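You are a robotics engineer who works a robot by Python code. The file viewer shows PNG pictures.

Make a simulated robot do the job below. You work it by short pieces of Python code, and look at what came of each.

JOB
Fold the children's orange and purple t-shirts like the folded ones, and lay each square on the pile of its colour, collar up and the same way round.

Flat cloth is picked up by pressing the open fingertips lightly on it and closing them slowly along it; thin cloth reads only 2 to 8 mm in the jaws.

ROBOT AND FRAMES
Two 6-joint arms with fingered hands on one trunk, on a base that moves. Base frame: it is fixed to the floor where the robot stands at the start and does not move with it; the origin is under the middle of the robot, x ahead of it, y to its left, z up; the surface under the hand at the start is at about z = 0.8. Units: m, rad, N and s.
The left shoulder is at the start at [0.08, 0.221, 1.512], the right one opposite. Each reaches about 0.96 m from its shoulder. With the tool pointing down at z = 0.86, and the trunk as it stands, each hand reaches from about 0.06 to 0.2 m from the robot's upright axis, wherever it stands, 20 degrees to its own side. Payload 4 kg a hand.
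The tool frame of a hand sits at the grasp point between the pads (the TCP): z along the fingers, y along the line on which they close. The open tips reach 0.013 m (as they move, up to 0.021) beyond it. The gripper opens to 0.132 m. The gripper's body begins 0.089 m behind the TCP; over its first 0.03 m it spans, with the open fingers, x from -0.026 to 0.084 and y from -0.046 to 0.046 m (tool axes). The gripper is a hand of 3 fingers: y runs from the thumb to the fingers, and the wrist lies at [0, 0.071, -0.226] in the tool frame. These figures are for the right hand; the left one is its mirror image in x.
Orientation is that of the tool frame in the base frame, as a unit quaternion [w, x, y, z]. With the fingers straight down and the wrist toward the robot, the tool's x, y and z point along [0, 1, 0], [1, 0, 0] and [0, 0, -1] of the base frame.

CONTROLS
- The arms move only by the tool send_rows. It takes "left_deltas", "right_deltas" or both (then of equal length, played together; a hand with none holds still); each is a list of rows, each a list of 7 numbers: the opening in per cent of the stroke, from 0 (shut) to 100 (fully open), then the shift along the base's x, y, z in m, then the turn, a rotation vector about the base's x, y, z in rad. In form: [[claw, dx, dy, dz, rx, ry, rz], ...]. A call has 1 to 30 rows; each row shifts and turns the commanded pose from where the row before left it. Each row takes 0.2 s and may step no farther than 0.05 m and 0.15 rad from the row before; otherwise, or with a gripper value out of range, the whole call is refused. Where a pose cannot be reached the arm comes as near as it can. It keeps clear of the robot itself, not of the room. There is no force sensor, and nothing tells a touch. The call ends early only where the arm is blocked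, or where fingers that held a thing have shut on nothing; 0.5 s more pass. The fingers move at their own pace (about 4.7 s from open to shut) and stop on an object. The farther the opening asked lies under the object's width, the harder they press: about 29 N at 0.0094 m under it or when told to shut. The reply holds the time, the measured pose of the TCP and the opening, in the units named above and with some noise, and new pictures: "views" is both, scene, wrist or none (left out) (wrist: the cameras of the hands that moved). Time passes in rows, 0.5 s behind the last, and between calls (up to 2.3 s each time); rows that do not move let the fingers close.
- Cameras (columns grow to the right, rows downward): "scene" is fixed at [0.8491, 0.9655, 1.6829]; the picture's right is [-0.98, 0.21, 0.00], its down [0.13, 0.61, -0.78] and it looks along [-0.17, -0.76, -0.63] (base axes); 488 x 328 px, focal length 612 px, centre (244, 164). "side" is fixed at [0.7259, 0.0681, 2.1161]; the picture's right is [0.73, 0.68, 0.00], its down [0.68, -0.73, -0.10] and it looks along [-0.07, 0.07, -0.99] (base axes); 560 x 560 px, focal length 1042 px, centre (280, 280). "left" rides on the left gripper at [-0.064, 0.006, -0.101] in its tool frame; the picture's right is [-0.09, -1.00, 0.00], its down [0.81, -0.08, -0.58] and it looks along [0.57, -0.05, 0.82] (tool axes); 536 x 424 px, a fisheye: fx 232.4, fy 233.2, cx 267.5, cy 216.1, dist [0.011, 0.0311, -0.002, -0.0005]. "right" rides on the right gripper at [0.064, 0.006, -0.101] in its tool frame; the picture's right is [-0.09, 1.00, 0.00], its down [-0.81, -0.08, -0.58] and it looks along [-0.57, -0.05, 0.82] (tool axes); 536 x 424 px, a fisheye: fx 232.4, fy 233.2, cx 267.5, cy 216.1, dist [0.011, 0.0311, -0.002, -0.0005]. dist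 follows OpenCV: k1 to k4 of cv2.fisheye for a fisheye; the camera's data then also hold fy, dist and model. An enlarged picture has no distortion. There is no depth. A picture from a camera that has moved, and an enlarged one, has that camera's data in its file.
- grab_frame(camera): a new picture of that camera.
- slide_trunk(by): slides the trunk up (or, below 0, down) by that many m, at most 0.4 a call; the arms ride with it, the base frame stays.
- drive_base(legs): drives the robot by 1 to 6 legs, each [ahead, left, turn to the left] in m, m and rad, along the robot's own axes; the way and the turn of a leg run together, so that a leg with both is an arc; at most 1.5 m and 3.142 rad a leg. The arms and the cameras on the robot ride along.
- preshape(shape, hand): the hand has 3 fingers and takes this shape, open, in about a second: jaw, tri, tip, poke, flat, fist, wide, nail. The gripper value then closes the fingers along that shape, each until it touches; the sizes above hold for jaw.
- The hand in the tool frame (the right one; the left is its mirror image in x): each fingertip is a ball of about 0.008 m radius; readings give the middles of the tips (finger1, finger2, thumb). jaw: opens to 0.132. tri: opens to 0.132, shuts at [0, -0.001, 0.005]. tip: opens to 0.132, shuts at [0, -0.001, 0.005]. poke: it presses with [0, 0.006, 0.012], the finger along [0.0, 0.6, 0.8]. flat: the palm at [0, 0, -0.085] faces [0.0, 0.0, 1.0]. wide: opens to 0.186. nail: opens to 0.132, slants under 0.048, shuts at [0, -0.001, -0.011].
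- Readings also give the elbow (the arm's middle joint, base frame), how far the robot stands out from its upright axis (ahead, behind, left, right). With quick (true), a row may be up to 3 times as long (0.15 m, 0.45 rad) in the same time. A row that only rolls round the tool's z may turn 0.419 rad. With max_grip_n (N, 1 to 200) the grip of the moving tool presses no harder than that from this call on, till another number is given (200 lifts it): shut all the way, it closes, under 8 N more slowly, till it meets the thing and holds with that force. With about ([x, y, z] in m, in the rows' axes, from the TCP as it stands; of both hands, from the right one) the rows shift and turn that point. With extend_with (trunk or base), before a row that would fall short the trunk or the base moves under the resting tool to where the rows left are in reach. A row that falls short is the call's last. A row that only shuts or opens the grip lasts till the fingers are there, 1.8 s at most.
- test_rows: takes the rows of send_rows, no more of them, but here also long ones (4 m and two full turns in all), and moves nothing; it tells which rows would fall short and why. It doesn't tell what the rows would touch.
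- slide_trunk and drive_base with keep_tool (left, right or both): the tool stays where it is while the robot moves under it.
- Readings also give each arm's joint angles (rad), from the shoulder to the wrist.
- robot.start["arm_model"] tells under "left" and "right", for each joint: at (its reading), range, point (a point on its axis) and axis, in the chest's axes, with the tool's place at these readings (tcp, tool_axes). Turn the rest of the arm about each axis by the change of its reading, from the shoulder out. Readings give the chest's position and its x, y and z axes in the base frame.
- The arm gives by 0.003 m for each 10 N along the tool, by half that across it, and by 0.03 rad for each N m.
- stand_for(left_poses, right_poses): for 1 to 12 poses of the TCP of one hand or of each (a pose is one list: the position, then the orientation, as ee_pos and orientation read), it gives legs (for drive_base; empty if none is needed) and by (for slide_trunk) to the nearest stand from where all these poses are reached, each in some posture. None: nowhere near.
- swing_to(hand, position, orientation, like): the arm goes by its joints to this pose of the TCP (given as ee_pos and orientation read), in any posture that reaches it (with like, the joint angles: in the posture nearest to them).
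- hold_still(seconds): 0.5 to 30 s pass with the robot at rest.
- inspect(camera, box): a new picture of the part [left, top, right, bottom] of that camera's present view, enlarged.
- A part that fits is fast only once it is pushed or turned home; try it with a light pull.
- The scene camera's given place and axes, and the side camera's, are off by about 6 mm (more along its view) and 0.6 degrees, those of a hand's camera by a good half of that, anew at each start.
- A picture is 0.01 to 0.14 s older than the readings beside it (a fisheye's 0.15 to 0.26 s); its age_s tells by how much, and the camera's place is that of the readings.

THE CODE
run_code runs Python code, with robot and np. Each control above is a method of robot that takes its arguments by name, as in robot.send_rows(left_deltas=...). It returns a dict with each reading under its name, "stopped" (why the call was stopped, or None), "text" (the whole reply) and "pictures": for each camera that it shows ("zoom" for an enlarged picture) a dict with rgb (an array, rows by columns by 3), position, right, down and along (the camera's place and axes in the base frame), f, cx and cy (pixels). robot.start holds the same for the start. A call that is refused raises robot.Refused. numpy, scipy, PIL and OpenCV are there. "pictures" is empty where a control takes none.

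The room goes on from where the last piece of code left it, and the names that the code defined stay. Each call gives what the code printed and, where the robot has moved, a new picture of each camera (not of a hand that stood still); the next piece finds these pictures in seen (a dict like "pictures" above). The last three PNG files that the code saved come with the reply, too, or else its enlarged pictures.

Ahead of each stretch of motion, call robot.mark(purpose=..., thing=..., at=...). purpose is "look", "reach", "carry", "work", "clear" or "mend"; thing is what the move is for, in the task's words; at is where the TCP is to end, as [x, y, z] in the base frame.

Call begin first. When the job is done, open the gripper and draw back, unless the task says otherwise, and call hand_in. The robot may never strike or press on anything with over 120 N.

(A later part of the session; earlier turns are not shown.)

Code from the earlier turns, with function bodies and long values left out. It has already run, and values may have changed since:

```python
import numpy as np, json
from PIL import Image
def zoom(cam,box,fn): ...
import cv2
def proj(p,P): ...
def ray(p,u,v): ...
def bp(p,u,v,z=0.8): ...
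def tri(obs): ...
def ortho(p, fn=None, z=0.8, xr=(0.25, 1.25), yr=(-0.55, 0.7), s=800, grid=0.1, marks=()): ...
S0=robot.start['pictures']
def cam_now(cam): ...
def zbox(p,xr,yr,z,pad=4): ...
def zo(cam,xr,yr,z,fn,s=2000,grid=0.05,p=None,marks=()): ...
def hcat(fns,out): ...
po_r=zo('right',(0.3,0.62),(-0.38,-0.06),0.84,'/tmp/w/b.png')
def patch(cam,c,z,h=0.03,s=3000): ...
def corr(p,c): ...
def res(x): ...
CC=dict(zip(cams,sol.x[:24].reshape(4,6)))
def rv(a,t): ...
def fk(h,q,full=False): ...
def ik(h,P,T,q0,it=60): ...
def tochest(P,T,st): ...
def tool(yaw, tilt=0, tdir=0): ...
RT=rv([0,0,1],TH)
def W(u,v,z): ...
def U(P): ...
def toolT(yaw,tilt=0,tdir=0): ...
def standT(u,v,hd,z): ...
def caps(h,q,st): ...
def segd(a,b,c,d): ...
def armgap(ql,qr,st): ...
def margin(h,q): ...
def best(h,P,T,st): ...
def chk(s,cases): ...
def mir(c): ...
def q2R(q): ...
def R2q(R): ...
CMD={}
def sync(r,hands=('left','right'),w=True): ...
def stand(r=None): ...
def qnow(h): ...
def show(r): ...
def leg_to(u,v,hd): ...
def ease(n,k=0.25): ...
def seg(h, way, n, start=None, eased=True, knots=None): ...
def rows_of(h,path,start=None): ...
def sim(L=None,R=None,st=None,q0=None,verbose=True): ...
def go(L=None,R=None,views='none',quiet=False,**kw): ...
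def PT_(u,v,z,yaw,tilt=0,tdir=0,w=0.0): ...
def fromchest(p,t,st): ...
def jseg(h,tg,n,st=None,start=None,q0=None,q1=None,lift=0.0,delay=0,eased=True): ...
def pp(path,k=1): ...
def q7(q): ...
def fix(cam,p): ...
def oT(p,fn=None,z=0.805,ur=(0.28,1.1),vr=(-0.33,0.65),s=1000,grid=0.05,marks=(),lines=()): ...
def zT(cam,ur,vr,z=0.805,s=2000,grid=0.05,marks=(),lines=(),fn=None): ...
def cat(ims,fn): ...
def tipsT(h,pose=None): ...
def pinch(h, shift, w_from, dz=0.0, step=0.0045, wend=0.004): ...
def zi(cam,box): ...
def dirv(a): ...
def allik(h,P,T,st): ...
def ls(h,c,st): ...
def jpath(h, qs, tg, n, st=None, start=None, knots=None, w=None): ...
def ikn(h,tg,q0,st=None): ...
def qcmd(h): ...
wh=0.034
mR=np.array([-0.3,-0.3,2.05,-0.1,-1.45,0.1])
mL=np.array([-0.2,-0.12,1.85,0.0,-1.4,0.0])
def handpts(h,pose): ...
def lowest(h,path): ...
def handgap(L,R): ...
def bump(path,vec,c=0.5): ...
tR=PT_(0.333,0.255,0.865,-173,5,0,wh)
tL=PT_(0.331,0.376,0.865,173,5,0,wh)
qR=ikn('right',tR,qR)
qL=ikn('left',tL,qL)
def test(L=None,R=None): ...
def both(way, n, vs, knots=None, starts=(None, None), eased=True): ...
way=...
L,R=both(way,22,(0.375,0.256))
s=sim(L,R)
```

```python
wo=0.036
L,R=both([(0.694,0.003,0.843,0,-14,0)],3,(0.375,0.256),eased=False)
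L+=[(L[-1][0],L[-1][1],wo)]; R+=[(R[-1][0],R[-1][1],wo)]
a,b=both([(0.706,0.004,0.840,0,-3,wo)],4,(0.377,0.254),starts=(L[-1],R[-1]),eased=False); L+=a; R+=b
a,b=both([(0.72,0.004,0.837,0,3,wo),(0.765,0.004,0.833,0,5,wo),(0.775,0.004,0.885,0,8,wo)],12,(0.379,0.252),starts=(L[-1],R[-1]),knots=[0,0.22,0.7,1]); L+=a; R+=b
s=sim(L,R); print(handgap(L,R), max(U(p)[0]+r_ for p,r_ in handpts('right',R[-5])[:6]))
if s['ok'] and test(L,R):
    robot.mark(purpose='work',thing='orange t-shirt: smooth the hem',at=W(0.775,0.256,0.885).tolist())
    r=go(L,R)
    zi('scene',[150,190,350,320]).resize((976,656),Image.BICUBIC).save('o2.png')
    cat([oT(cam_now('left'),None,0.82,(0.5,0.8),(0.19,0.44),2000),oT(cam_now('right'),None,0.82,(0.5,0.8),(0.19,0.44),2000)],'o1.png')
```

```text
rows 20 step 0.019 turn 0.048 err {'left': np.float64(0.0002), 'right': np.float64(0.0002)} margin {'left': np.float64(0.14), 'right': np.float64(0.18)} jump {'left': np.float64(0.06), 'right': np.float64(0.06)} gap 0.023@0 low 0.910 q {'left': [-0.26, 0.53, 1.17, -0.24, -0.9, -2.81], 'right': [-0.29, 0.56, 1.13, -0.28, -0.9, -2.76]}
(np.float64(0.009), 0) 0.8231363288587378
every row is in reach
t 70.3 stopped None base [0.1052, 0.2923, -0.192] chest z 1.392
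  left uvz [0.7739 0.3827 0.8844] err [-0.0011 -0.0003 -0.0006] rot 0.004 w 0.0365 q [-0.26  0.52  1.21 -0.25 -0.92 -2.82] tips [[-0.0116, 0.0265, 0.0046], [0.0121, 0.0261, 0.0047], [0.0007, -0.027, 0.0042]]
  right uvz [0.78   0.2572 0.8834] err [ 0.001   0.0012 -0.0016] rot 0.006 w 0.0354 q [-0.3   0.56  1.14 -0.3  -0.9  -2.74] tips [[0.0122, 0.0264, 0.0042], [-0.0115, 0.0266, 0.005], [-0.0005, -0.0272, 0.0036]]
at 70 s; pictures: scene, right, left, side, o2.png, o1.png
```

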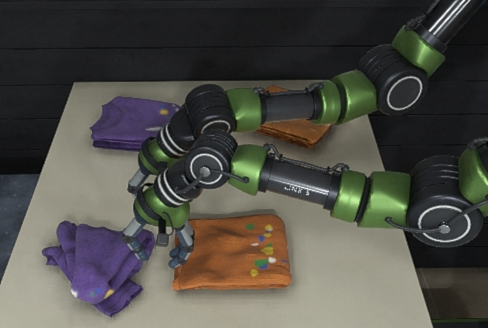

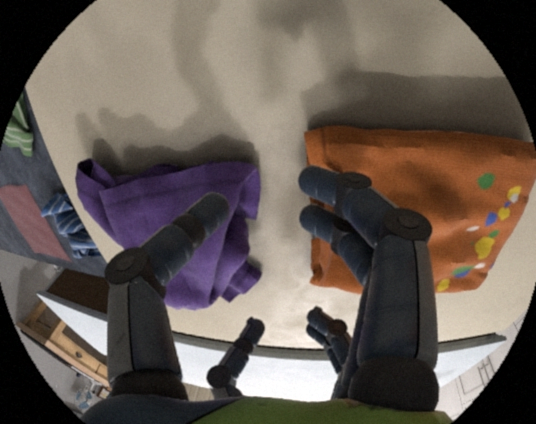

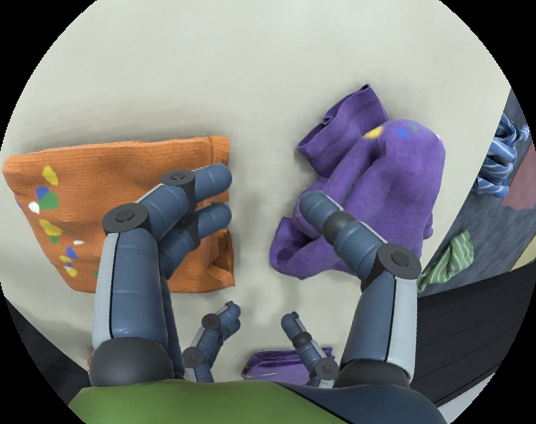

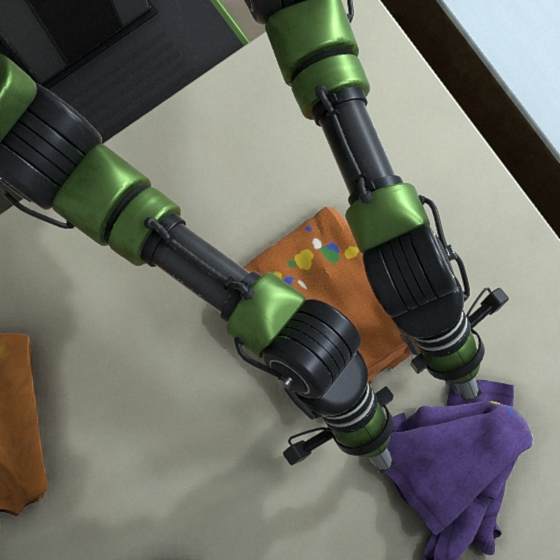

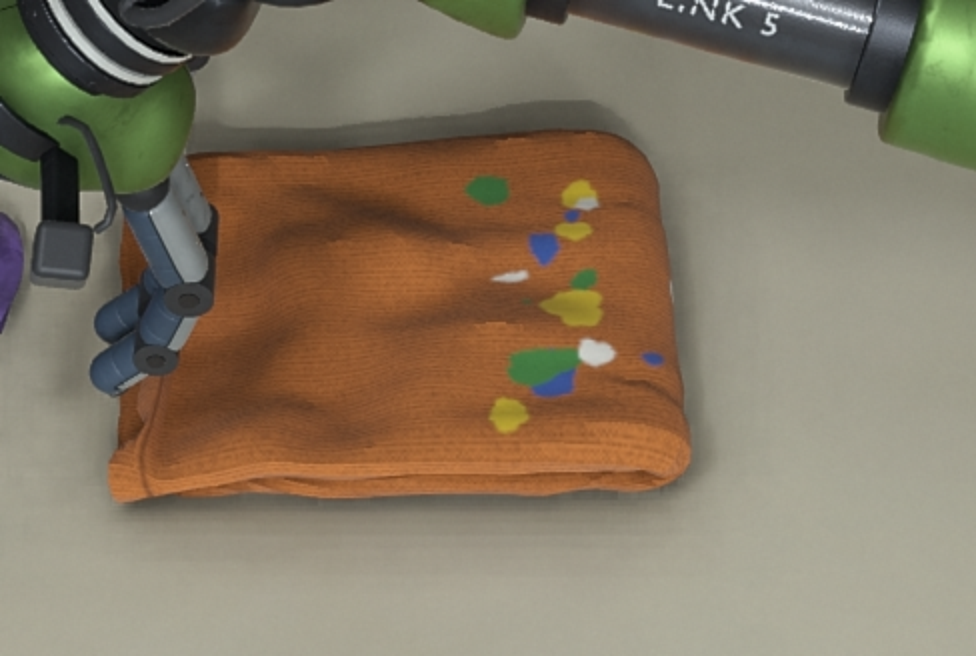

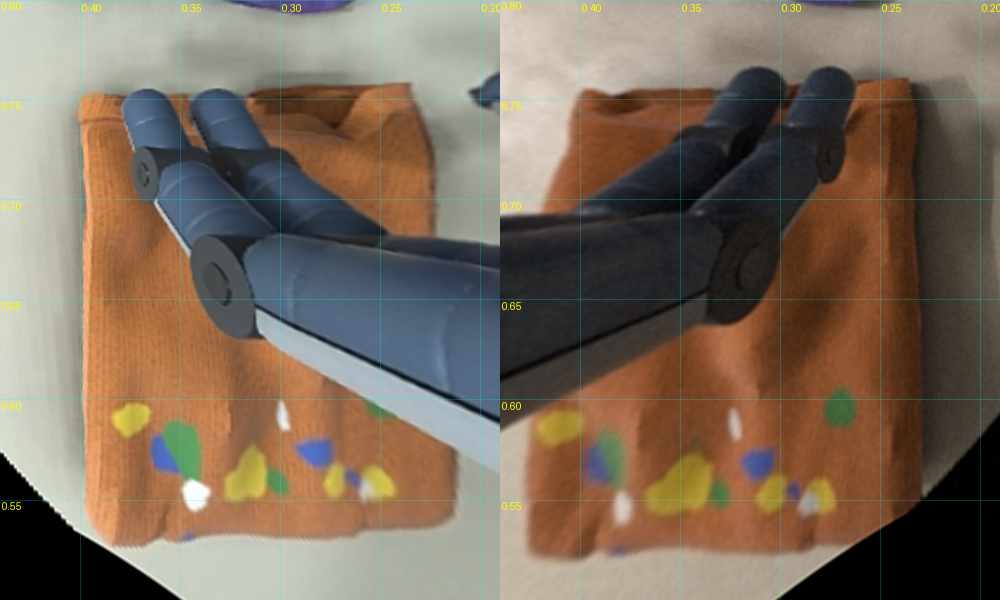

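```python
wp=0.12; cen=np.array([0.645,0.315])
L=seg('left',[PT_(0.70,0.335,0.885,180,3,0,wp),PT_(*cen,0.862,180,-1.5,0,wp)],15)
R=seg('right',[PT_(0.70,0.12,0.91,165,0,0,wp),PT_(0.58,0.03,0.92,125,0,0,wp)],15)
L=[(L[0][0]*0+CMD['left'][0],CMD['left'][1],wp)]*2+L[:-2]+[L[-1]]
L=seg('left',[PT_(0.70,0.35,0.885,180,3,0,wp),PT_(*cen,0.862,180,-1.5,0,wp)],16)
s=sim(L,R); print(handgap(L,R),lowest('left',L),lowest('right',R))
def slide(h,c0,c1,y0,y1,z,tilt,n,w):
    out=[]
    for s in ease(n,0.15):
        y=y0+(y1-y0)*s; c=np.array(c0)+(np.array(c1)-np.array(c0))*s
        out.append(PT_(c[0],c[1],z,y,tilt,y+180,w))
    return out
c1=np.array([0.58,0.315]); c2=np.array([0.54,0.31])
S1=slide('left',cen,c1,-180,-90,0.821,-1.5,16,wp)
sim(L+S1,R,verbose=True)
S2=slide('right',c1,c2,90,180,0.821,-1.5,16,wp)
sim(None,R+seg('right',[S2[0]],12,start=R[-1])+S2)
```

```text
rows 16 step 0.032 turn 0.098 err {'left': np.float64(0.0002), 'right': np.float64(0.0001)} margin {'left': np.float64(0.19), 'right': np.float64(0.21)} jump {'left': np.float64(0.03), 'right': np.float64(0.08)} gap 0.038@0 low 0.939 q {'left': [-0.44, 0.34, 1.45, -0.29, -1.18, -2.68], 'right': [0.0, 0.14, 1.9, -0.56, -1.59, -2.32]}
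(np.float64(0.024), 0) 0.8482213382151624 0.8650836404041181
rows 32 step 0.041 turn 0.111 err {'left': np.float64(0.0002), 'right': np.float64(0.0001)} margin {'left': np.float64(0.06), 'right': np.float64(0.21)} jump {'left': np.float64(0.13), 'right': np.float64(0.08)} gap 0.038@0 low 0.898 q {'left': [-0.55, 0.42, 1.2, -0.61, -1.95, -1.16], 'right': [0.0, 0.14, 1.9, -0.56, -1.59, -2.32]}
rows 43 step 0.032 turn 0.111 err {'left': 0, 'right': np.float64(0.0001)} margin {'left': 9, 'right': np.float64(0.07)} jump {'left': 0, 'right': np.float64(0.12)} gap -0.039@26 low 0.898 q {'left': [-0.26, 0.52, 1.21, -0.25, -0.92, -2.82], 'right': [-0.57, 0.08, 1.67, -0.37, -1.19, -2.53]}
at 70 s; pictures: none, as the robot has not moved
```

```python
L2=L+seg('left',[PT_(*cen,0.823,180,-1.5,0,wp)],5,start=L[-1])
R2=seg('right',[PT_(0.70,0.12,0.91,165,0,0,wp),PT_(0.56,0.02,0.91,105,0,0,wp)],21)
s=sim(L2,R2)
if s['ok'] and test(L2,R2):
    robot.mark(purpose='reach',thing='folded orange t-shirt',at=W(*cen,0.823).tolist())
    r=go(L2,R2)
    zi('scene',[150,190,350,320]).resize((976,656),Image.BICUBIC).save('o2.png')
```

```text
rows 21 step 0.028 turn 0.091 err {'left': np.float64(0.0002), 'right': np.float64(0.0002)} margin {'left': np.float64(0.19), 'right': np.float64(0.21)} jump {'left': np.float64(0.03), 'right': np.float64(0.07)} gap 0.037@0 low 0.900 q {'left': [-0.44, 0.33, 1.35, -0.3, -1.08, -2.64], 'right': [0.0, 0.13, 1.87, -0.68, -1.75, -2.04]}
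every row is in reach
t 75.0 stopped None base [0.1052, 0.2923, -0.192] chest z 1.392
  left uvz [0.6441 0.3141 0.8233] err [-0.0009 -0.0009  0.0003] rot 0.005 w 0.1196 q [-0.44  0.32  1.37 -0.31 -1.09 -2.64] tips [[-0.0119, 0.0682, 0.005], [0.0127, 0.0678, 0.0056], [0.0, -0.0691, 0.0036]]
  right uvz [0.5615 0.0203 0.9092] err [ 0.0015  0.0003 -0.0008] rot 0.005 w 0.1191 q [-0.01  0.13  1.88 -0.69 -1.76 -2.04] tips [[0.0122, 0.0684, 0.0048], [-0.0119, 0.0683, 0.0047], [0.0002, -0.0694, 0.0036]]
at 75 s; pictures: scene, right, left, side, o2.png
```

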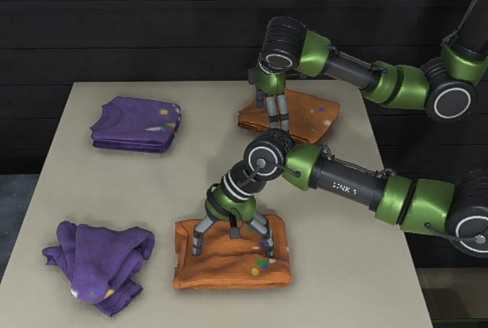

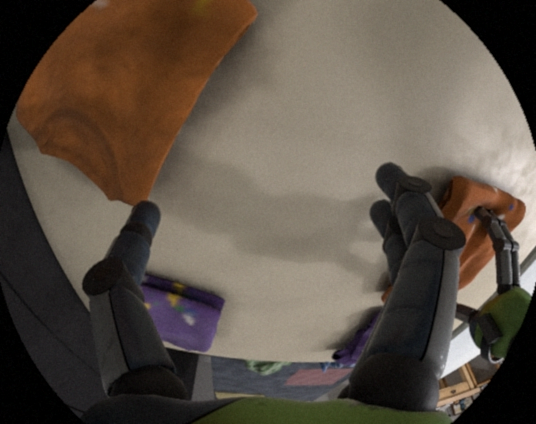

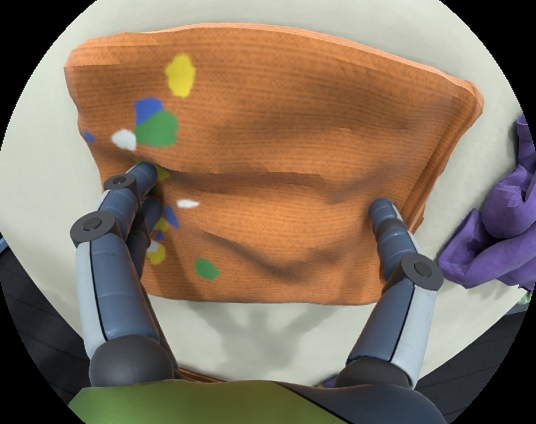

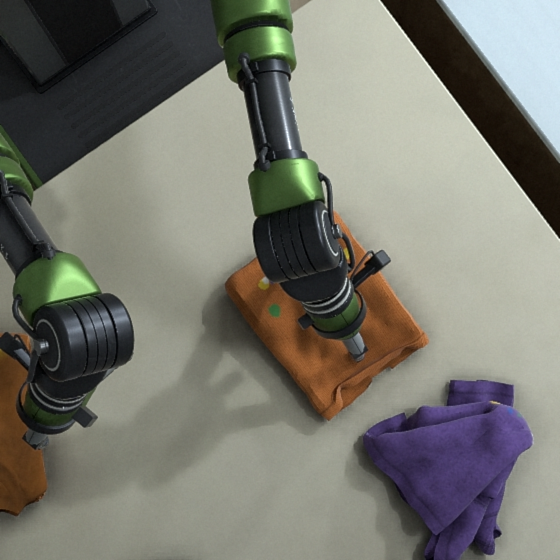

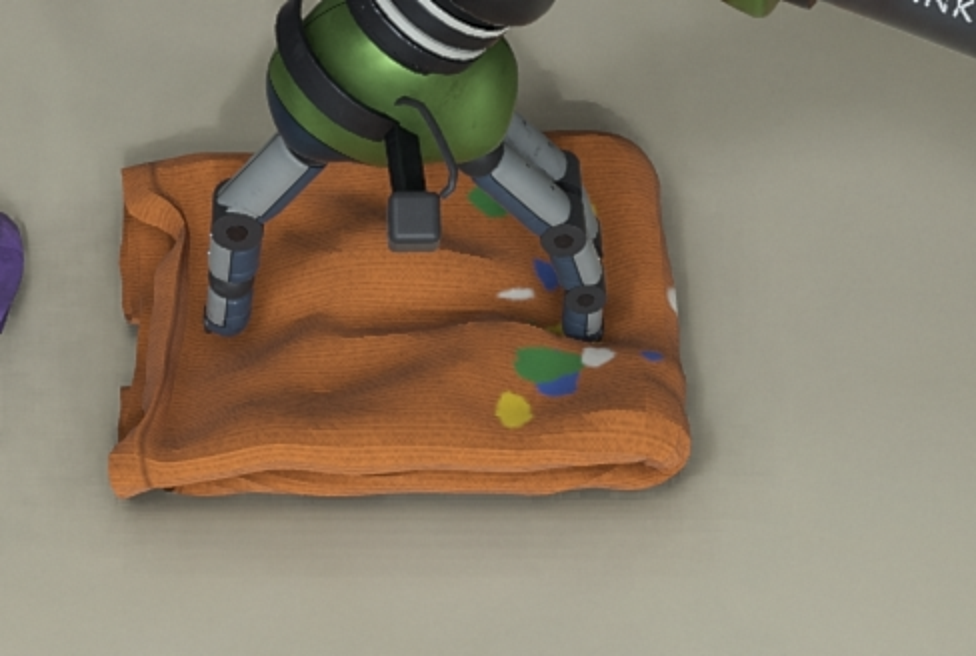

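```python
S1=[PT_(*cen,0.821,180,-1.0,0,wp)]+slide('left',cen,c1,-180,-90,0.821,-1.0,16,wp)
s=sim(S1,None)
if s['ok'] and test(S1,None):
    robot.mark(purpose='work',thing='folded orange t-shirt: turn it on the table',at=W(*c1,0.821).tolist())
    r=go(S1,None)
    zT('side',(0.4,0.8),(0.1,0.5),z=0.82,s=1600,fn='o1.png')
    zi('scene',[180,180,380,320]).resize((976,656),Image.BICUBIC).save('o2.png')
```

```text
rows 17 step 0.005 turn 0.111 err {'left': np.float64(0.0002), 'right': 0} margin {'left': np.float64(0.06), 'right': 9} jump {'left': np.float64(0.13), 'right': 0} gap 0.089@14 low 0.898 q {'left': [-0.56, 0.43, 1.19, -0.61, -1.95, -1.16], 'right': [-0.01, 0.13, 1.88, -0.69, -1.76, -2.04]}
every row is in reach
t 79.9 stopped None base [0.1052, 0.2923, -0.192] chest z 1.392
  left uvz [0.5785 0.3139 0.8218] err [-0.0015 -0.0011  0.0008] rot 0.004 w 0.1193 q [-0.56  0.41  1.23 -0.62 -1.96 -1.17] tips [[-0.0119, 0.0682, 0.005], [0.0127, 0.0678, 0.0056], [0.0, -0.0691, 0.0036]]
  right uvz [0.5615 0.0203 0.9092] err [ 0.0015  0.0003 -0.0008] rot 0.005 w 0.1191 q [-0.01  0.13  1.87 -0.69 -1.76 -2.04] tips [[0.0122, 0.0684, 0.0048], [-0.0119, 0.0683, 0.0047], [0.0002, -0.0694, 0.0036]]
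at 81 s; pictures: scene, left, side, o1.png, o2.png
```

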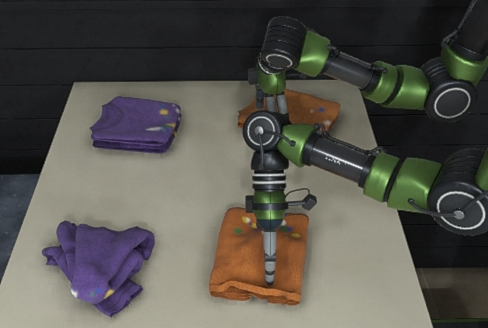

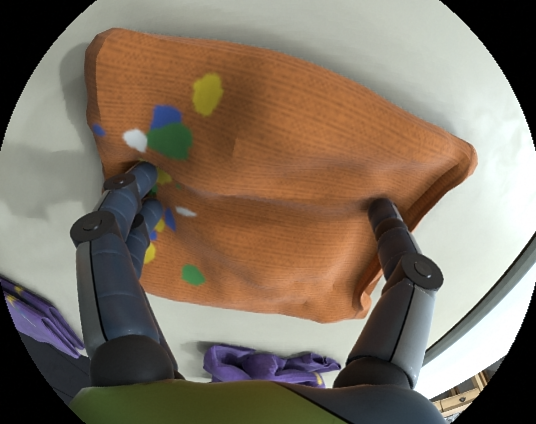

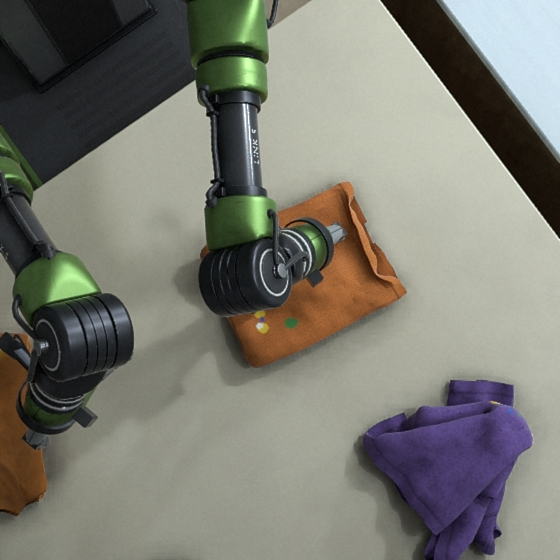

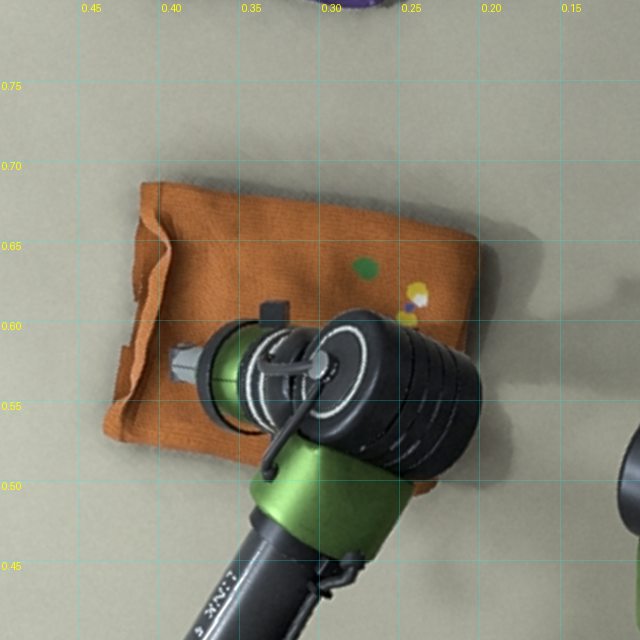

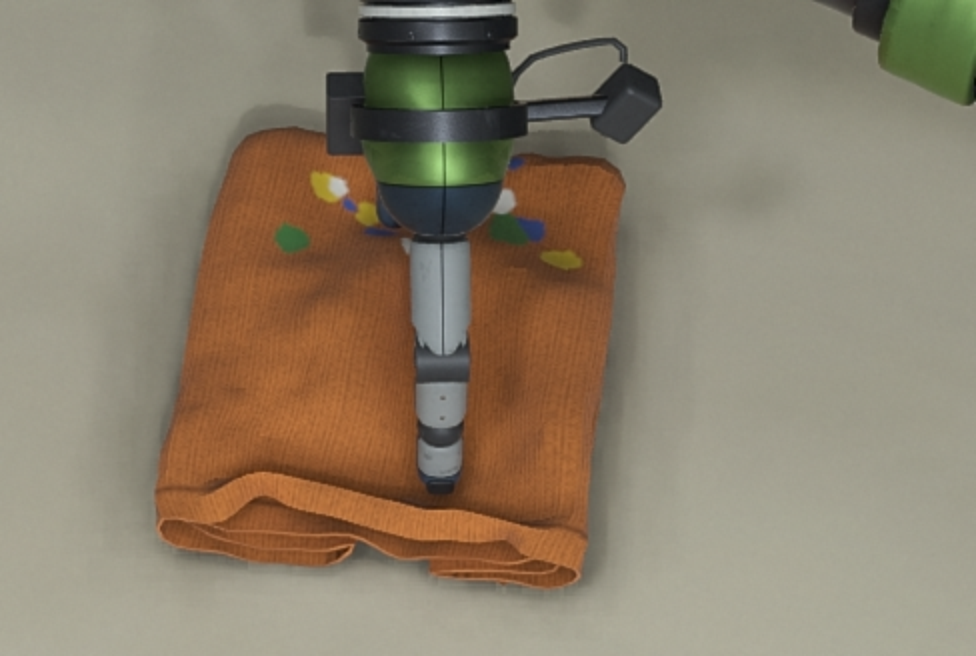

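```python
c1=np.array([0.587,0.317]); c2=np.array([0.535,0.31])
L=seg('left',[PT_(0.575,0.33,0.87,-104,0,0,0.05),PT_(0.58,0.50,0.90,-140,0,0,0.05),PT_(0.60,0.55,0.90,-155,0,0,0.05)],14)
R=[CMD['right']]*4+seg('right',[PT_(0.575,0.17,0.89,100,0,0,wp),PT_(0.585,0.305,0.868,95,-2.5,275,wp),PT_(*c1,0.821,92,-2.5,272,wp)],14,knots=[0,0.38,0.75,1])
S2=slide('right',c1,c2,92,194,0.8205,-2.5,18,wp)
s=sim(L,R+S2); print(handgap(L,R+S2),lowest('left',L[2:]),lowest('right',R[:-4])); test(L,R+S2)
```

```text
rows 36 step 0.040 turn 0.112 err {'left': np.float64(0.0001), 'right': np.float64(0.0024)} margin {'left': np.float64(0.04), 'right': np.float64(0.0)} jump {'left': np.float64(0.15), 'right': np.float64(0.12)} gap 0.062@15 low 0.897 q {'left': [-0.02, 0.12, 1.86, -0.29, -1.34, -2.71], 'right': [-0.54, 0.07, 1.69, -0.2, -1.14, -2.82]}
(np.float64(0.05), 14) 0.8466446403069771 0.851616523731113
right hand would fall short: row 11 (row 11: joint 5 at its end (1 is at the shoulder); short by 0.011 m and 0.017 rad; the last pose is in reach with the trunk moved by -0.3 m; with extend_with the robot looks for a place from which the rows are in reach)
at 82 s; pictures: scene, side
```

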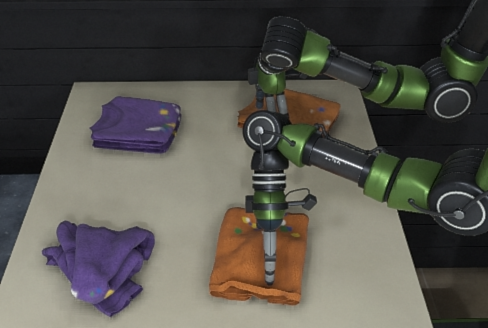

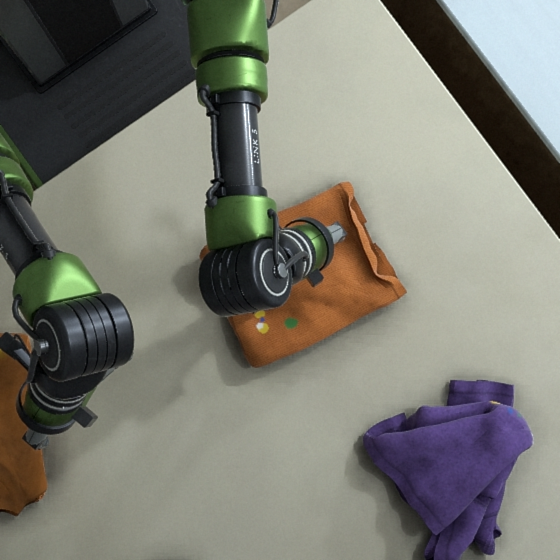

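```python
R=[CMD['right']]*4+seg('right',[PT_(0.58,0.17,0.89,106,0,0,wp),PT_(0.587,0.305,0.868,104,0,275,wp),PT_(*c1,0.821,98,1.0,278,wp)],14,knots=[0,0.38,0.75,1])
S2=slide('right',c1,c2,98,198,0.821,1.0,18,wp)
s=sim(L,R+S2); print(handgap(L,R+S2))
if s['ok'] and test(L,R+S2):
    robot.mark(purpose='reach',thing='folded orange t-shirt',at=W(*c1,0.821).tolist())
    r=go(L,R)
    if not r['stopped']:
        robot.mark(purpose='work',thing='folded orange t-shirt: turn it on the table',at=W(*c2,0.821).tolist())
        r=go(None,S2)
        zT('side',(0.35,0.75),(0.1,0.5),z=0.82,s=1600,fn='o1.png')
        zi('scene',[210,180,410,320]).resize((976,656),Image.BICUBIC).save('o2.png')
```

```text
rows 36 step 0.040 turn 0.109 err {'left': np.float64(0.0001), 'right': np.float64(0.0002)} margin {'left': np.float64(0.04), 'right': np.float64(0.07)} jump {'left': np.float64(0.15), 'right': np.float64(0.13)} gap 0.050@15 low 0.898 q {'left': [-0.02, 0.12, 1.86, -0.29, -1.34, -2.71], 'right': [-0.53, 0.03, 1.73, -0.17, -1.06, -2.89]}
(np.float64(0.039), 14)
every row is in reach
t 85.8 stopped None base [0.1052, 0.2923, -0.192] chest z 1.3921
  left uvz [0.5986 0.5501 0.9004] err [-0.0014  0.0001  0.0004] rot 0.003 w 0.0494 q [-0.02  0.11  1.88 -0.29 -1.35 -2.72] tips [[-0.0123, 0.0329, 0.0042], [0.0122, 0.031, 0.0055], [0.0004, -0.0342, 0.0042]]
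  right uvz [0.5879 0.319  0.8212] err [0.0009 0.002  0.0002] rot 0.009 w 0.1193 q [-0.6   0.46  1.14 -0.66 -1.9  -1.23] tips [[0.0122, 0.0684, 0.0048], [-0.0119, 0.0683, 0.0047], [-0.0005, -0.069, 0.0042]]
t 90.0 stopped None base [0.1052, 0.2923, -0.192] chest z 1.392
  left uvz [0.5987 0.5498 0.9004] err [-0.0013 -0.0002  0.0004] rot 0.003 w 0.0494 q [-0.02  0.11  1.88 -0.29 -1.35 -2.72] tips [[-0.0123, 0.0329, 0.0042], [0.0122, 0.031, 0.0055], [0.0004, -0.0342, 0.0042]]
  right uvz [0.5361 0.3119 0.8215] err [0.0011 0.0019 0.0005] rot 0.012 w 0.1193 q [-0.55  0.03  1.73 -0.19 -1.07 -2.87] tips [[0.0122, 0.0684, 0.0048], [-0.0119, 0.0683, 0.0047], [-0.0003, -0.0692, 0.0041]]
at 90 s; pictures: scene, right, left, side, o1.png, o2.png
```

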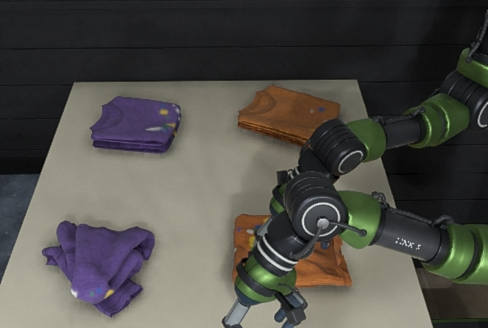

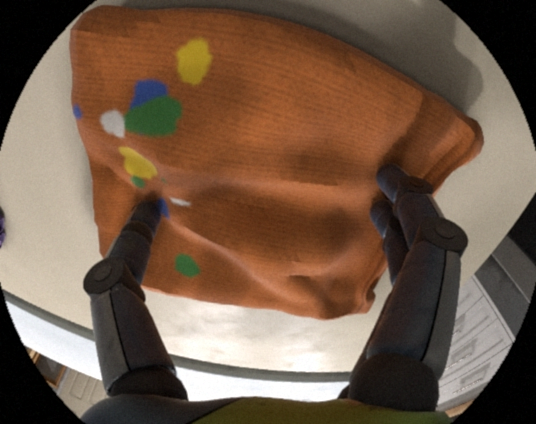

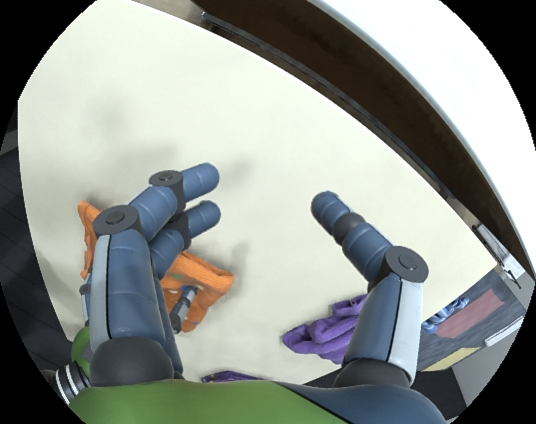

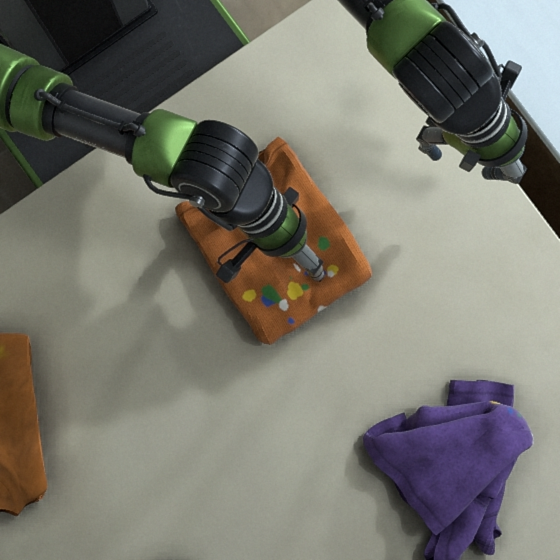

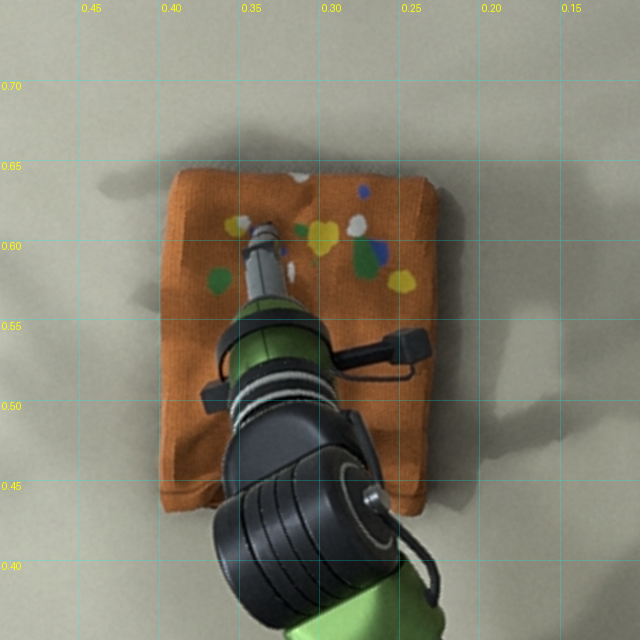

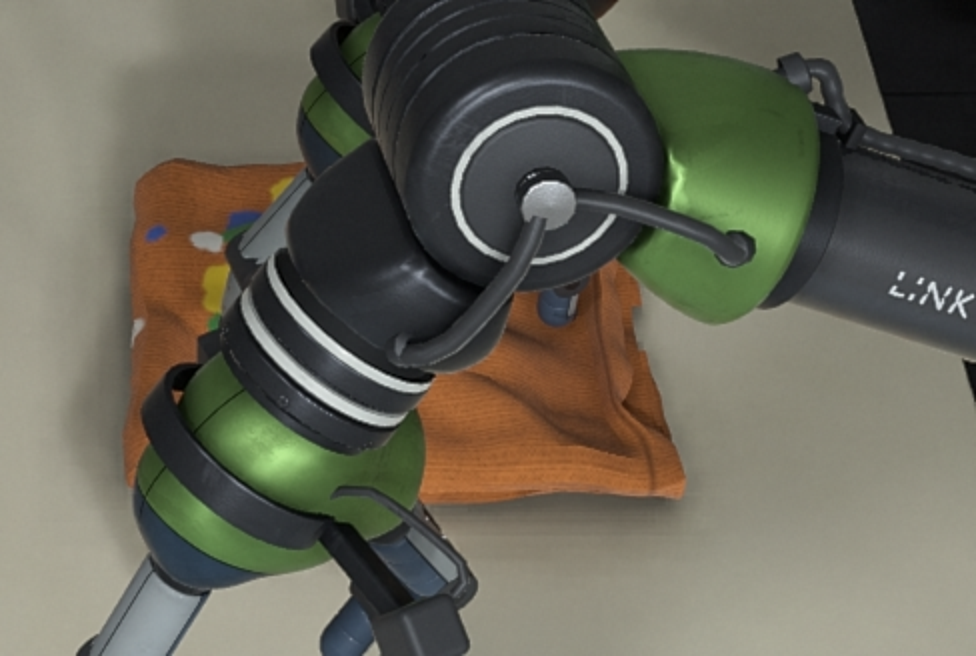

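```python
ur,vr=(0.34,0.68),(-0.29,0.05)
a=oT(corr(po_r,CC['right']),None,0.835,ur,vr,1800); b=zT('scene',ur,vr,0.835,1800); c=zT('side',ur,vr,0.835,1800)
cat([a,b,c],'o1.png')
# wall: views on the plane v=const
def wallview(p,v,ur=(0.1,1.2),zr=(0.7,1.2),s=700):
    A,Z=np.meshgrid(np.arange(ur[0],ur[1],1/s),np.arange(zr[1],zr[0],-1/s)); P=np.stack([A,np.full_like(A,v),Z],-1)@RT.T
    uv=proj(p,P).astype(np.float32); im=cv2.remap(np.ascontiguousarray(p['rgb']),uv[...,0],uv[...,1],cv2.INTER_CUBIC)
    return np.clip((im/255.)**0.5*255*1.3,0,255).astype(np.uint8)
sc=fix('scene',cam_now('scene'))
Image.fromarray(np.vstack([np.hstack([wallview(S0['right'],v,(0.3,1.0)),wallview(sc,v,(0.3,1.0))]) for v in(-0.32,-0.40)])).save('o2.png')
```

```text
at 90 s; pictures: o1.png, o2.png
```

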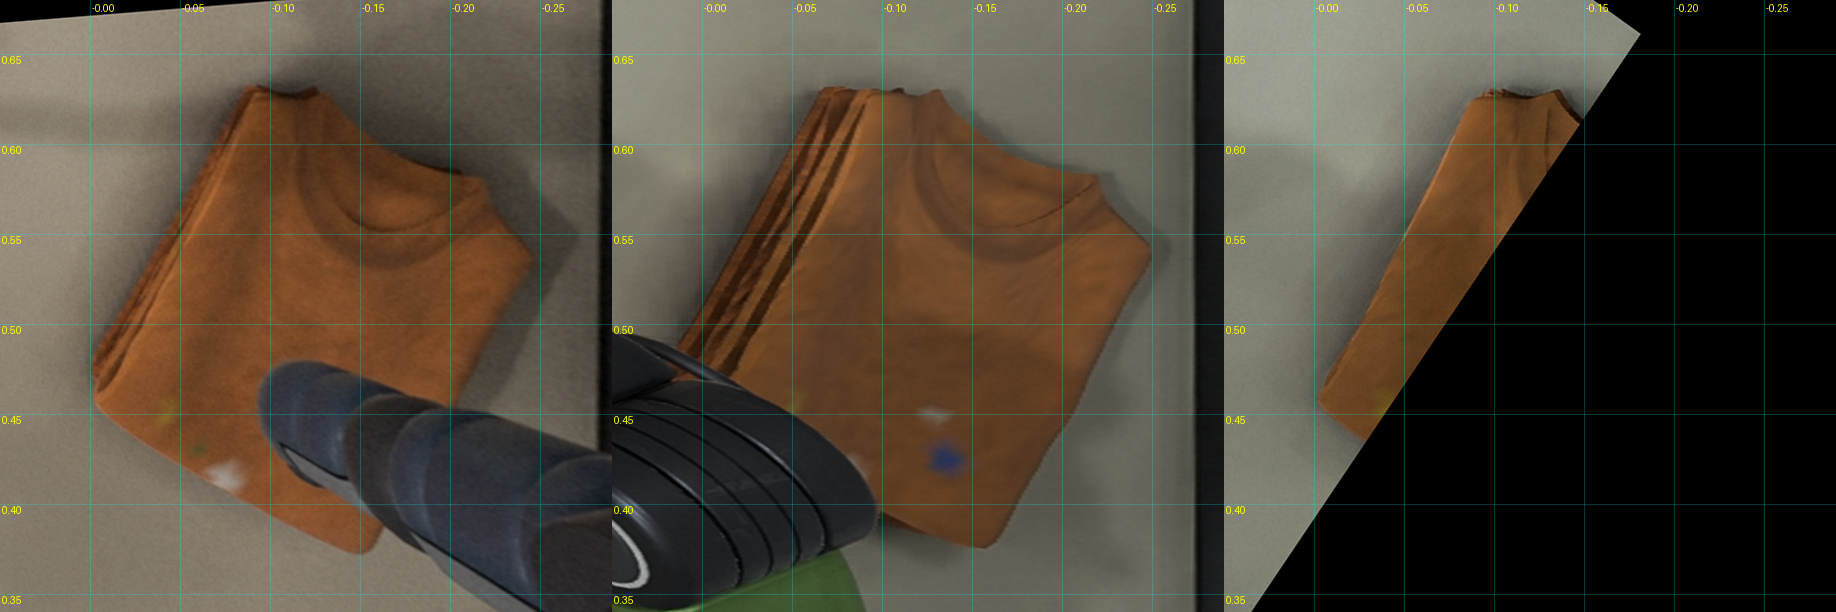

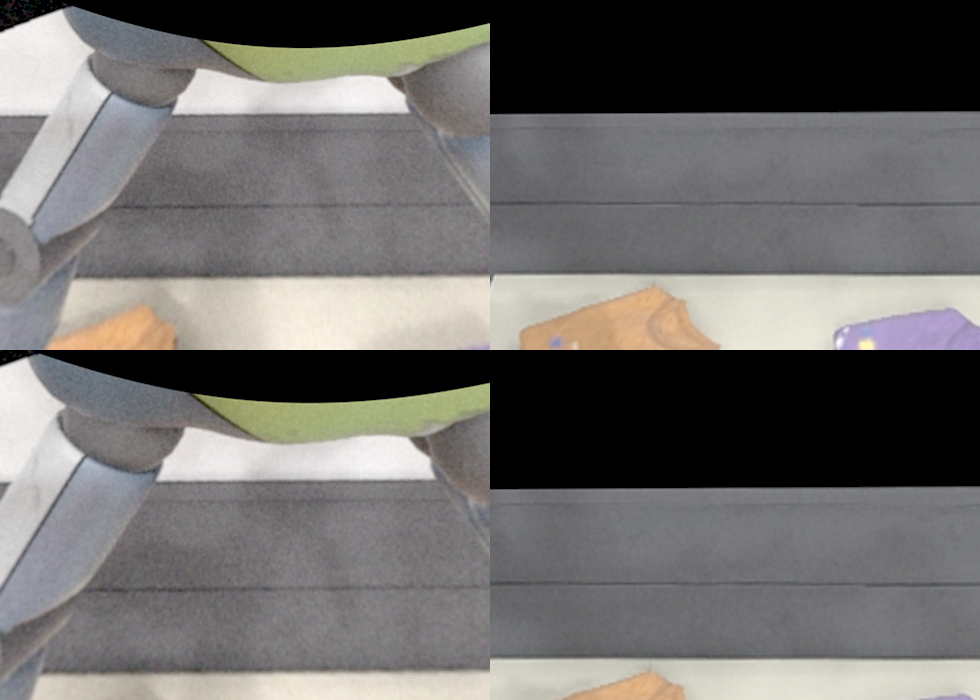

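```python
def pairpose(F,ang,s,z,tilt,hw=0.058,w=0.0,lat=0.0,splay=0):
    d=dirv(ang); l=dirv(ang+90); out=[]
    for sg in(1,-1):
        p=np.array(F)+s*d+(sg*hw+lat)*l; out.append((W(p[0],p[1],z),RT@rv([0,0,1],np.radians(-sg*splay))@tool(ang+180,tilt,ang),w))
    return out
def pairseg(F,ang,way,n,starts=(None,None),knots=None,eased=True,**kw):
    PP=[pairpose(F,ang,*x[:3],**{**kw,**(x[3] if len(x)>3 else {})}) for x in way]
    return seg('left',[p[0] for p in PP],n,start=starts[0],knots=knots,eased=eased),seg('right',[p[1] for p in PP],n,start=starts[1],knots=knots,eased=eased)
FO=np.array([0.413,-0.0785]); AO=-28.3
def trylay(F,ang,b,way,q0=None):
    st=standT(*b); p0=pairpose(F,ang,*way[0])
    try: q={h:ikn(h,p0[i],[-0.4,0.2,1.9,-0.6,-0.8,-2.4],st) for i,h in enumerate(('left','right'))}
    except AssertionError as e: print(b,'no start',e); return
    L,R=pairseg(F,ang,way[1:],30,starts=p0); print(np.round(b,3),np.round(q['left'],2),end=' ')
    s=sim(L,R,st=st,q0=q); print('    vmin',min(U(p)[1]-r_ for pose in R for p,r_ in handpts('right',pose)))
for back in(0.48,0.55):
  for zc in(1.39,1.46):
    for t0,t1 in((25,40),(30,55)):
        b=FO-back*dirv(AO); trylay(FO,AO,(b[0],b[1],AO,zc),[(0.235,1.0,t0),(0.13,0.93,(t0+t1)/2),(0.02,0.86,t1)])
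```

```text
[ -0.01    0.149 -28.3     1.39 ] [-0.33  0.39  1.63 -0.37 -0.95 -2.77] rows 30 step 0.000 turn 0.000 err {'left': np.float64(0.0002), 'right': np.float64(0.0002)} margin {'left': np.float64(0.23), 'right': np.float64(0.23)} jump {'left': np.float64(0.06), 'right': np.float64(0.06)} gap 0.020@25 low 0.908 q {'left': [-0.64, -0.29, 1.87, -1.26, -0.66, -1.83], 'right': [-0.64, -0.29, 1.87, -1.26, -0.67, -1.83]}
    vmin -0.297930993601785
[ -0.01    0.149 -28.3     1.39 ] [-0.34  0.34  1.66 -0.43 -0.85 -2.73] rows 30 step 0.000 turn 0.000 err {'left': np.float64(0.0002), 'right': np.float64(0.0002)} margin {'left': np.float64(0.28), 'right': np.float64(0.28)} jump {'left': np.float64(0.09), 'right': np.float64(0.09)} gap 0.020@17 low 0.884 q {'left': [-0.7, -0.31, 1.73, -1.88, -0.74, -1.24], 'right': [-0.7, -0.31, 1.73, -1.87, -0.74, -1.24]}
    vmin -0.29412914597856343
[ -0.01    0.149 -28.3     1.46 ] [-0.33  0.34  1.49 -0.43 -0.77 -2.68] rows 30 step 0.000 turn 0.000 err {'left': np.float64(0.0002), 'right': np.float64(0.0002)} margin {'left': np.float64(0.33), 'right': np.float64(0.33)} jump {'left': np.float64(0.07), 'right': np.float64(0.07)} gap 0.020@18 low 0.908 q {'left': [-0.64, -0.25, 1.63, -1.53, -0.63, -1.49], 'right': [-0.64, -0.25, 1.63, -1.52, -0.63, -1.5]}
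    vmin -0.297930993601785
[ -0.01    0.149 -28.3     1.46 ] [-0.34  0.3   1.51 -0.52 -0.68 -2.6 ] rows 30 step 0.000 turn 0.000 err {'left': np.float64(0.0002), 'right': np.float64(0.0002)} margin {'left': np.float64(0.41), 'right': np.float64(0.41)} jump {'left': np.float64(0.1), 'right': np.float64(0.09)} gap 0.020@4 low 0.884 q {'left': [-0.7, -0.25, 1.45, -2.07, -0.82, -0.97], 'right': [-0.7, -0.24, 1.45, -2.06, -0.82, -0.97]}
    vmin -0.29412914597856343
[ -0.071   0.182 -28.3     1.39 ] [-0.29  0.57  1.34 -0.36 -0.83 -2.77] rows 30 step 0.000 turn 0.000 err {'left': np.float64(0.0002), 'right': np.float64(0.0002)} margin {'left': np.float64(0.24), 'right': np.float64(0.24)} jump {'left': np.float64(0.06), 'right': np.float64(0.06)} gap 0.020@25 low 0.908 q {'left': [-0.51, -0.13, 1.73, -1.17, -0.55, -1.93], 'right': [-0.51, -0.13, 1.73, -1.17, -0.55, -1.93]}
    vmin -0.297930993601785
[ -0.071   0.182 -28.3     1.39 ] [-0.3   0.52  1.38 -0.42 -0.74 -2.72] rows 30 step 0.000 turn 0.000 err {'left': np.float64(0.0002), 'right': np.float64(0.0002)} margin {'left': np.float64(0.29), 'right': np.float64(0.29)} jump {'left': np.float64(0.1), 'right': np.float64(0.1)} gap 0.020@19 low 0.884 q {'left': [-0.55, -0.17, 1.6, -1.93, -0.59, -1.19], 'right': [-0.56, -0.17, 1.6, -1.93, -0.6, -1.2]}
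    vmin -0.29412914597856343
[ -0.071   0.182 -28.3     1.46 ] [-0.29  0.54  1.19 -0.44 -0.66 -2.66] rows 30 step 0.000 turn 0.000 err {'left': np.float64(0.0002), 'right': np.float64(0.0002)} margin {'left': np.float64(0.34), 'right': np.float64(0.35)} jump {'left': np.float64(0.07), 'right': np.float64(0.07)} gap 0.020@15 low 0.908 q {'left': [-0.51, -0.1, 1.49, -1.52, -0.5, -1.53], 'right': [-0.51, -0.1, 1.49, -1.52, -0.51, -1.53]}
    vmin -0.297930993601785
[ -0.071   0.182 -28.3     1.46 ] [-0.3   0.49  1.22 -0.53 -0.57 -2.58] rows 30 step 0.000 turn 0.000 err {'left': np.float64(0.0002), 'right': np.float64(0.0002)} margin {'left': np.float64(0.43), 'right': np.float64(0.43)} jump {'left': np.float64(0.1), 'right': np.float64(0.1)} gap 0.020@4 low 0.884 q {'left': [-0.55, -0.1, 1.32, -2.19, -0.7, -0.88], 'right': [-0.56, -0.1, 1.32, -2.18, -0.7, -0.88]}
    vmin -0.29412914597856343
at 90 s; pictures: none, as the robot has not moved
```

```python
wf=0.038
gR=np.array([0.6185,0.2535]); gL=np.array([0.6235,0.369])
R=seg('right',[PT_(0.54,0.31,0.862,194,0,0,wf),PT_(0.59,0.262,0.876,183,-6,0,wf),PT_(*gR,0.862,178,-11,-2,wf)],16,knots=[0,0.3,0.72,1])
L=[(*CMD['left'][:2],wf)]*3+seg('left',[PT_(0.62,0.43,0.89,-175,-6,0,wf),PT_(*gL,0.862,178,-11,-2,wf)],13)
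s=sim(L,R); print(handgap(L,R))
if s['ok'] and test(L,R):
    robot.mark(purpose='reach',thing='folded orange t-shirt, its fold',at=W(*gR,0.82).tolist())
    r=go(L,R)
    cat([oT(cam_now('left'),None,0.818,(0.52,0.70),(0.26,0.44),3000,marks=tipsT('left')),oT(cam_now('right'),None,0.818,(0.52,0.70),(0.19,0.37),3000,marks=tipsT('right'))],'o1.png')
```

```text
rows 16 step 0.018 turn 0.054 err {'left': np.float64(0.0001), 'right': np.float64(0.0002)} margin {'left': np.float64(0.15), 'right': np.float64(0.12)} jump {'left': np.float64(0.05), 'right': np.float64(0.05)} gap 0.019@15 low 0.902 q {'left': [-0.33, 0.33, 1.49, -0.14, -1.33, -2.85], 'right': [-0.34, 0.32, 1.5, -0.19, -1.35, -2.76]}
(np.float64(0.006), 15)
every row is in reach
t 93.9 stopped None base [0.1052, 0.2923, -0.192] chest z 1.392
  left uvz [0.6229 0.3686 0.862 ] err [-0.0006 -0.0004  0.    ] rot 0.010 w 0.0381 q [-0.33  0.32  1.51 -0.15 -1.34 -2.85] tips [[-0.0121, 0.0264, 0.0053], [0.0122, 0.0271, 0.0054], [0.0, -0.0278, 0.0039]]
  right uvz [0.6192 0.2548 0.8612] err [ 0.0007  0.0013 -0.0008] rot 0.007 w 0.0375 q [-0.35  0.32  1.51 -0.2  -1.36 -2.75] tips [[0.012, 0.0264, 0.0048], [-0.0125, 0.0262, 0.0062], [-0.0003, -0.0282, 0.0051]]
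at 94 s; pictures: scene, right, left, side, o1.png
```

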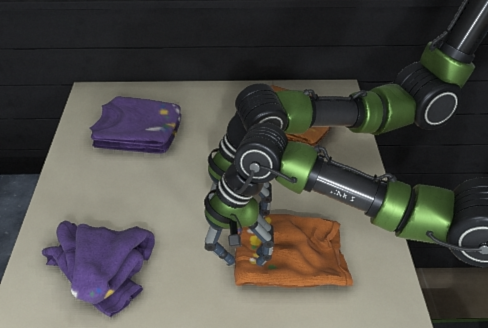

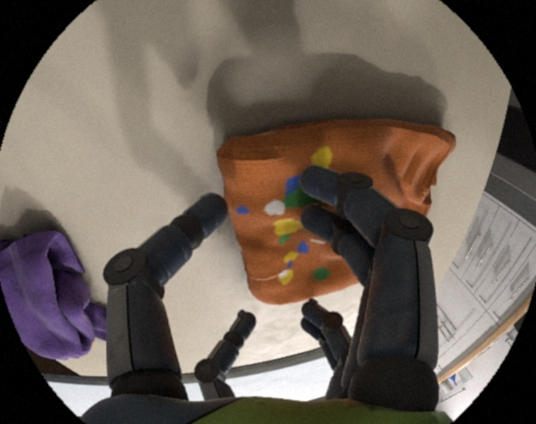

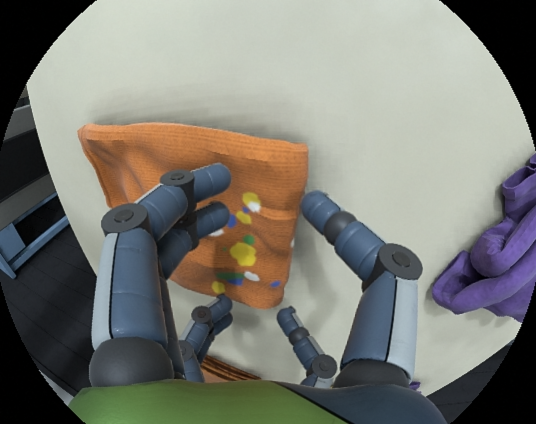

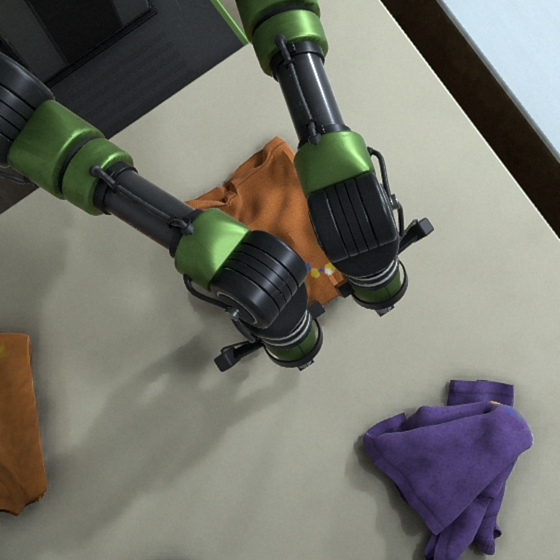

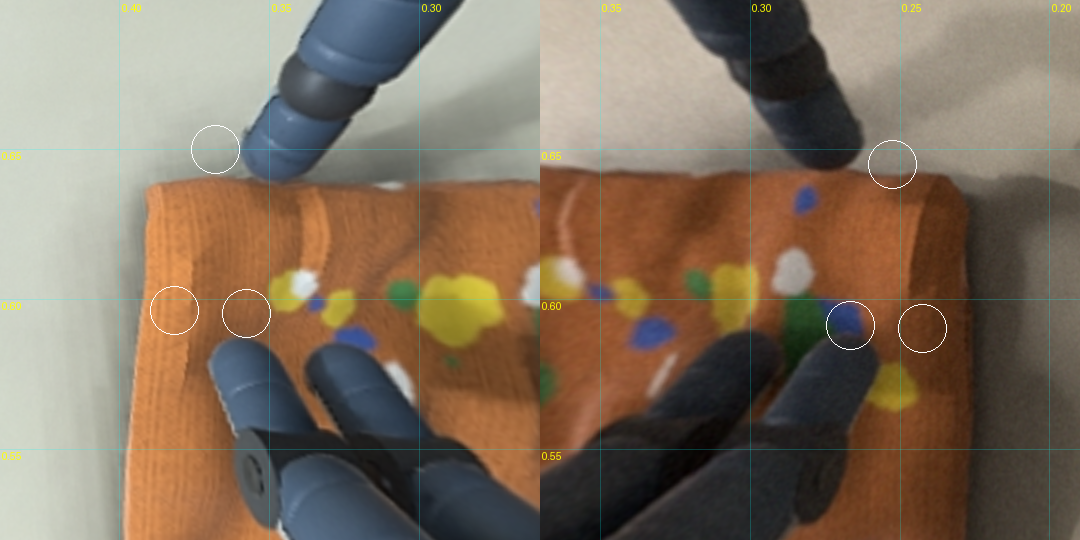

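```python
gR=np.array([0.6235,0.251]); gL=np.array([0.6235,0.3675])
L=seg('left',[PT_(*gL,0.818,180,-11,0,wf)],6); R=seg('right',[PT_(*gR,0.8183,180,-11,0,wf)],6)
r=go(L,R)
robot.mark(purpose='work',thing='folded orange t-shirt: pinch its fold',at=W(0.61,0.251,0.818).tolist())
L=pinch('left',(-0.8,0),wf,wend=0.012); R=pinch('right',(-0.8,0),wf,wend=0.012)
r=go(L,R)
cat([zi('left',[190,110,350,270]),zi('right',[190,110,350,270])],'o2.png')
```

```text
t 95.7 stopped None base [0.1052, 0.2923, -0.192] chest z 1.3922
  left uvz [0.6226 0.3669 0.8203] err [-0.0009 -0.0006  0.0023] rot 0.007 w 0.0383 q [-0.34  0.31  1.4  -0.17 -1.23 -2.8 ] tips [[-0.0121, 0.0264, 0.0053], [0.0122, 0.0271, 0.0054], [0.0, -0.0278, 0.0039]]
  right uvz [0.6243 0.2525 0.8194] err [0.0008 0.0015 0.0011] rot 0.011 w 0.0381 q [-0.34  0.31  1.39 -0.19 -1.22 -2.77] tips [[0.0121, 0.0277, 0.0048], [-0.0125, 0.0262, 0.0062], [-0.0002, -0.0273, 0.0041]]
t 97.8 stopped None base [0.1053, 0.2923, -0.192] chest z 1.3921
  left uvz [0.6124 0.3665 0.8202] err [-0.0007 -0.001   0.0022] rot 0.007 w 0.017 q [-0.34  0.29  1.44 -0.18 -1.24 -2.79] tips [[-0.0119, 0.012, 0.0047], [0.0119, 0.0107, 0.0029], [0.0002, -0.0097, 0.0]]
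  right uvz [0.6139 0.2531 0.8186] err [0.0008 0.0021 0.0003] rot 0.006 w 0.0184 q [-0.35  0.29  1.42 -0.19 -1.24 -2.76] tips [[0.0109, 0.0104, 0.0035], [-0.0124, 0.0127, 0.0034], [-0.0006, -0.0091, -0.001]]
at 98 s; pictures: scene, right, left, side, o2.png
```

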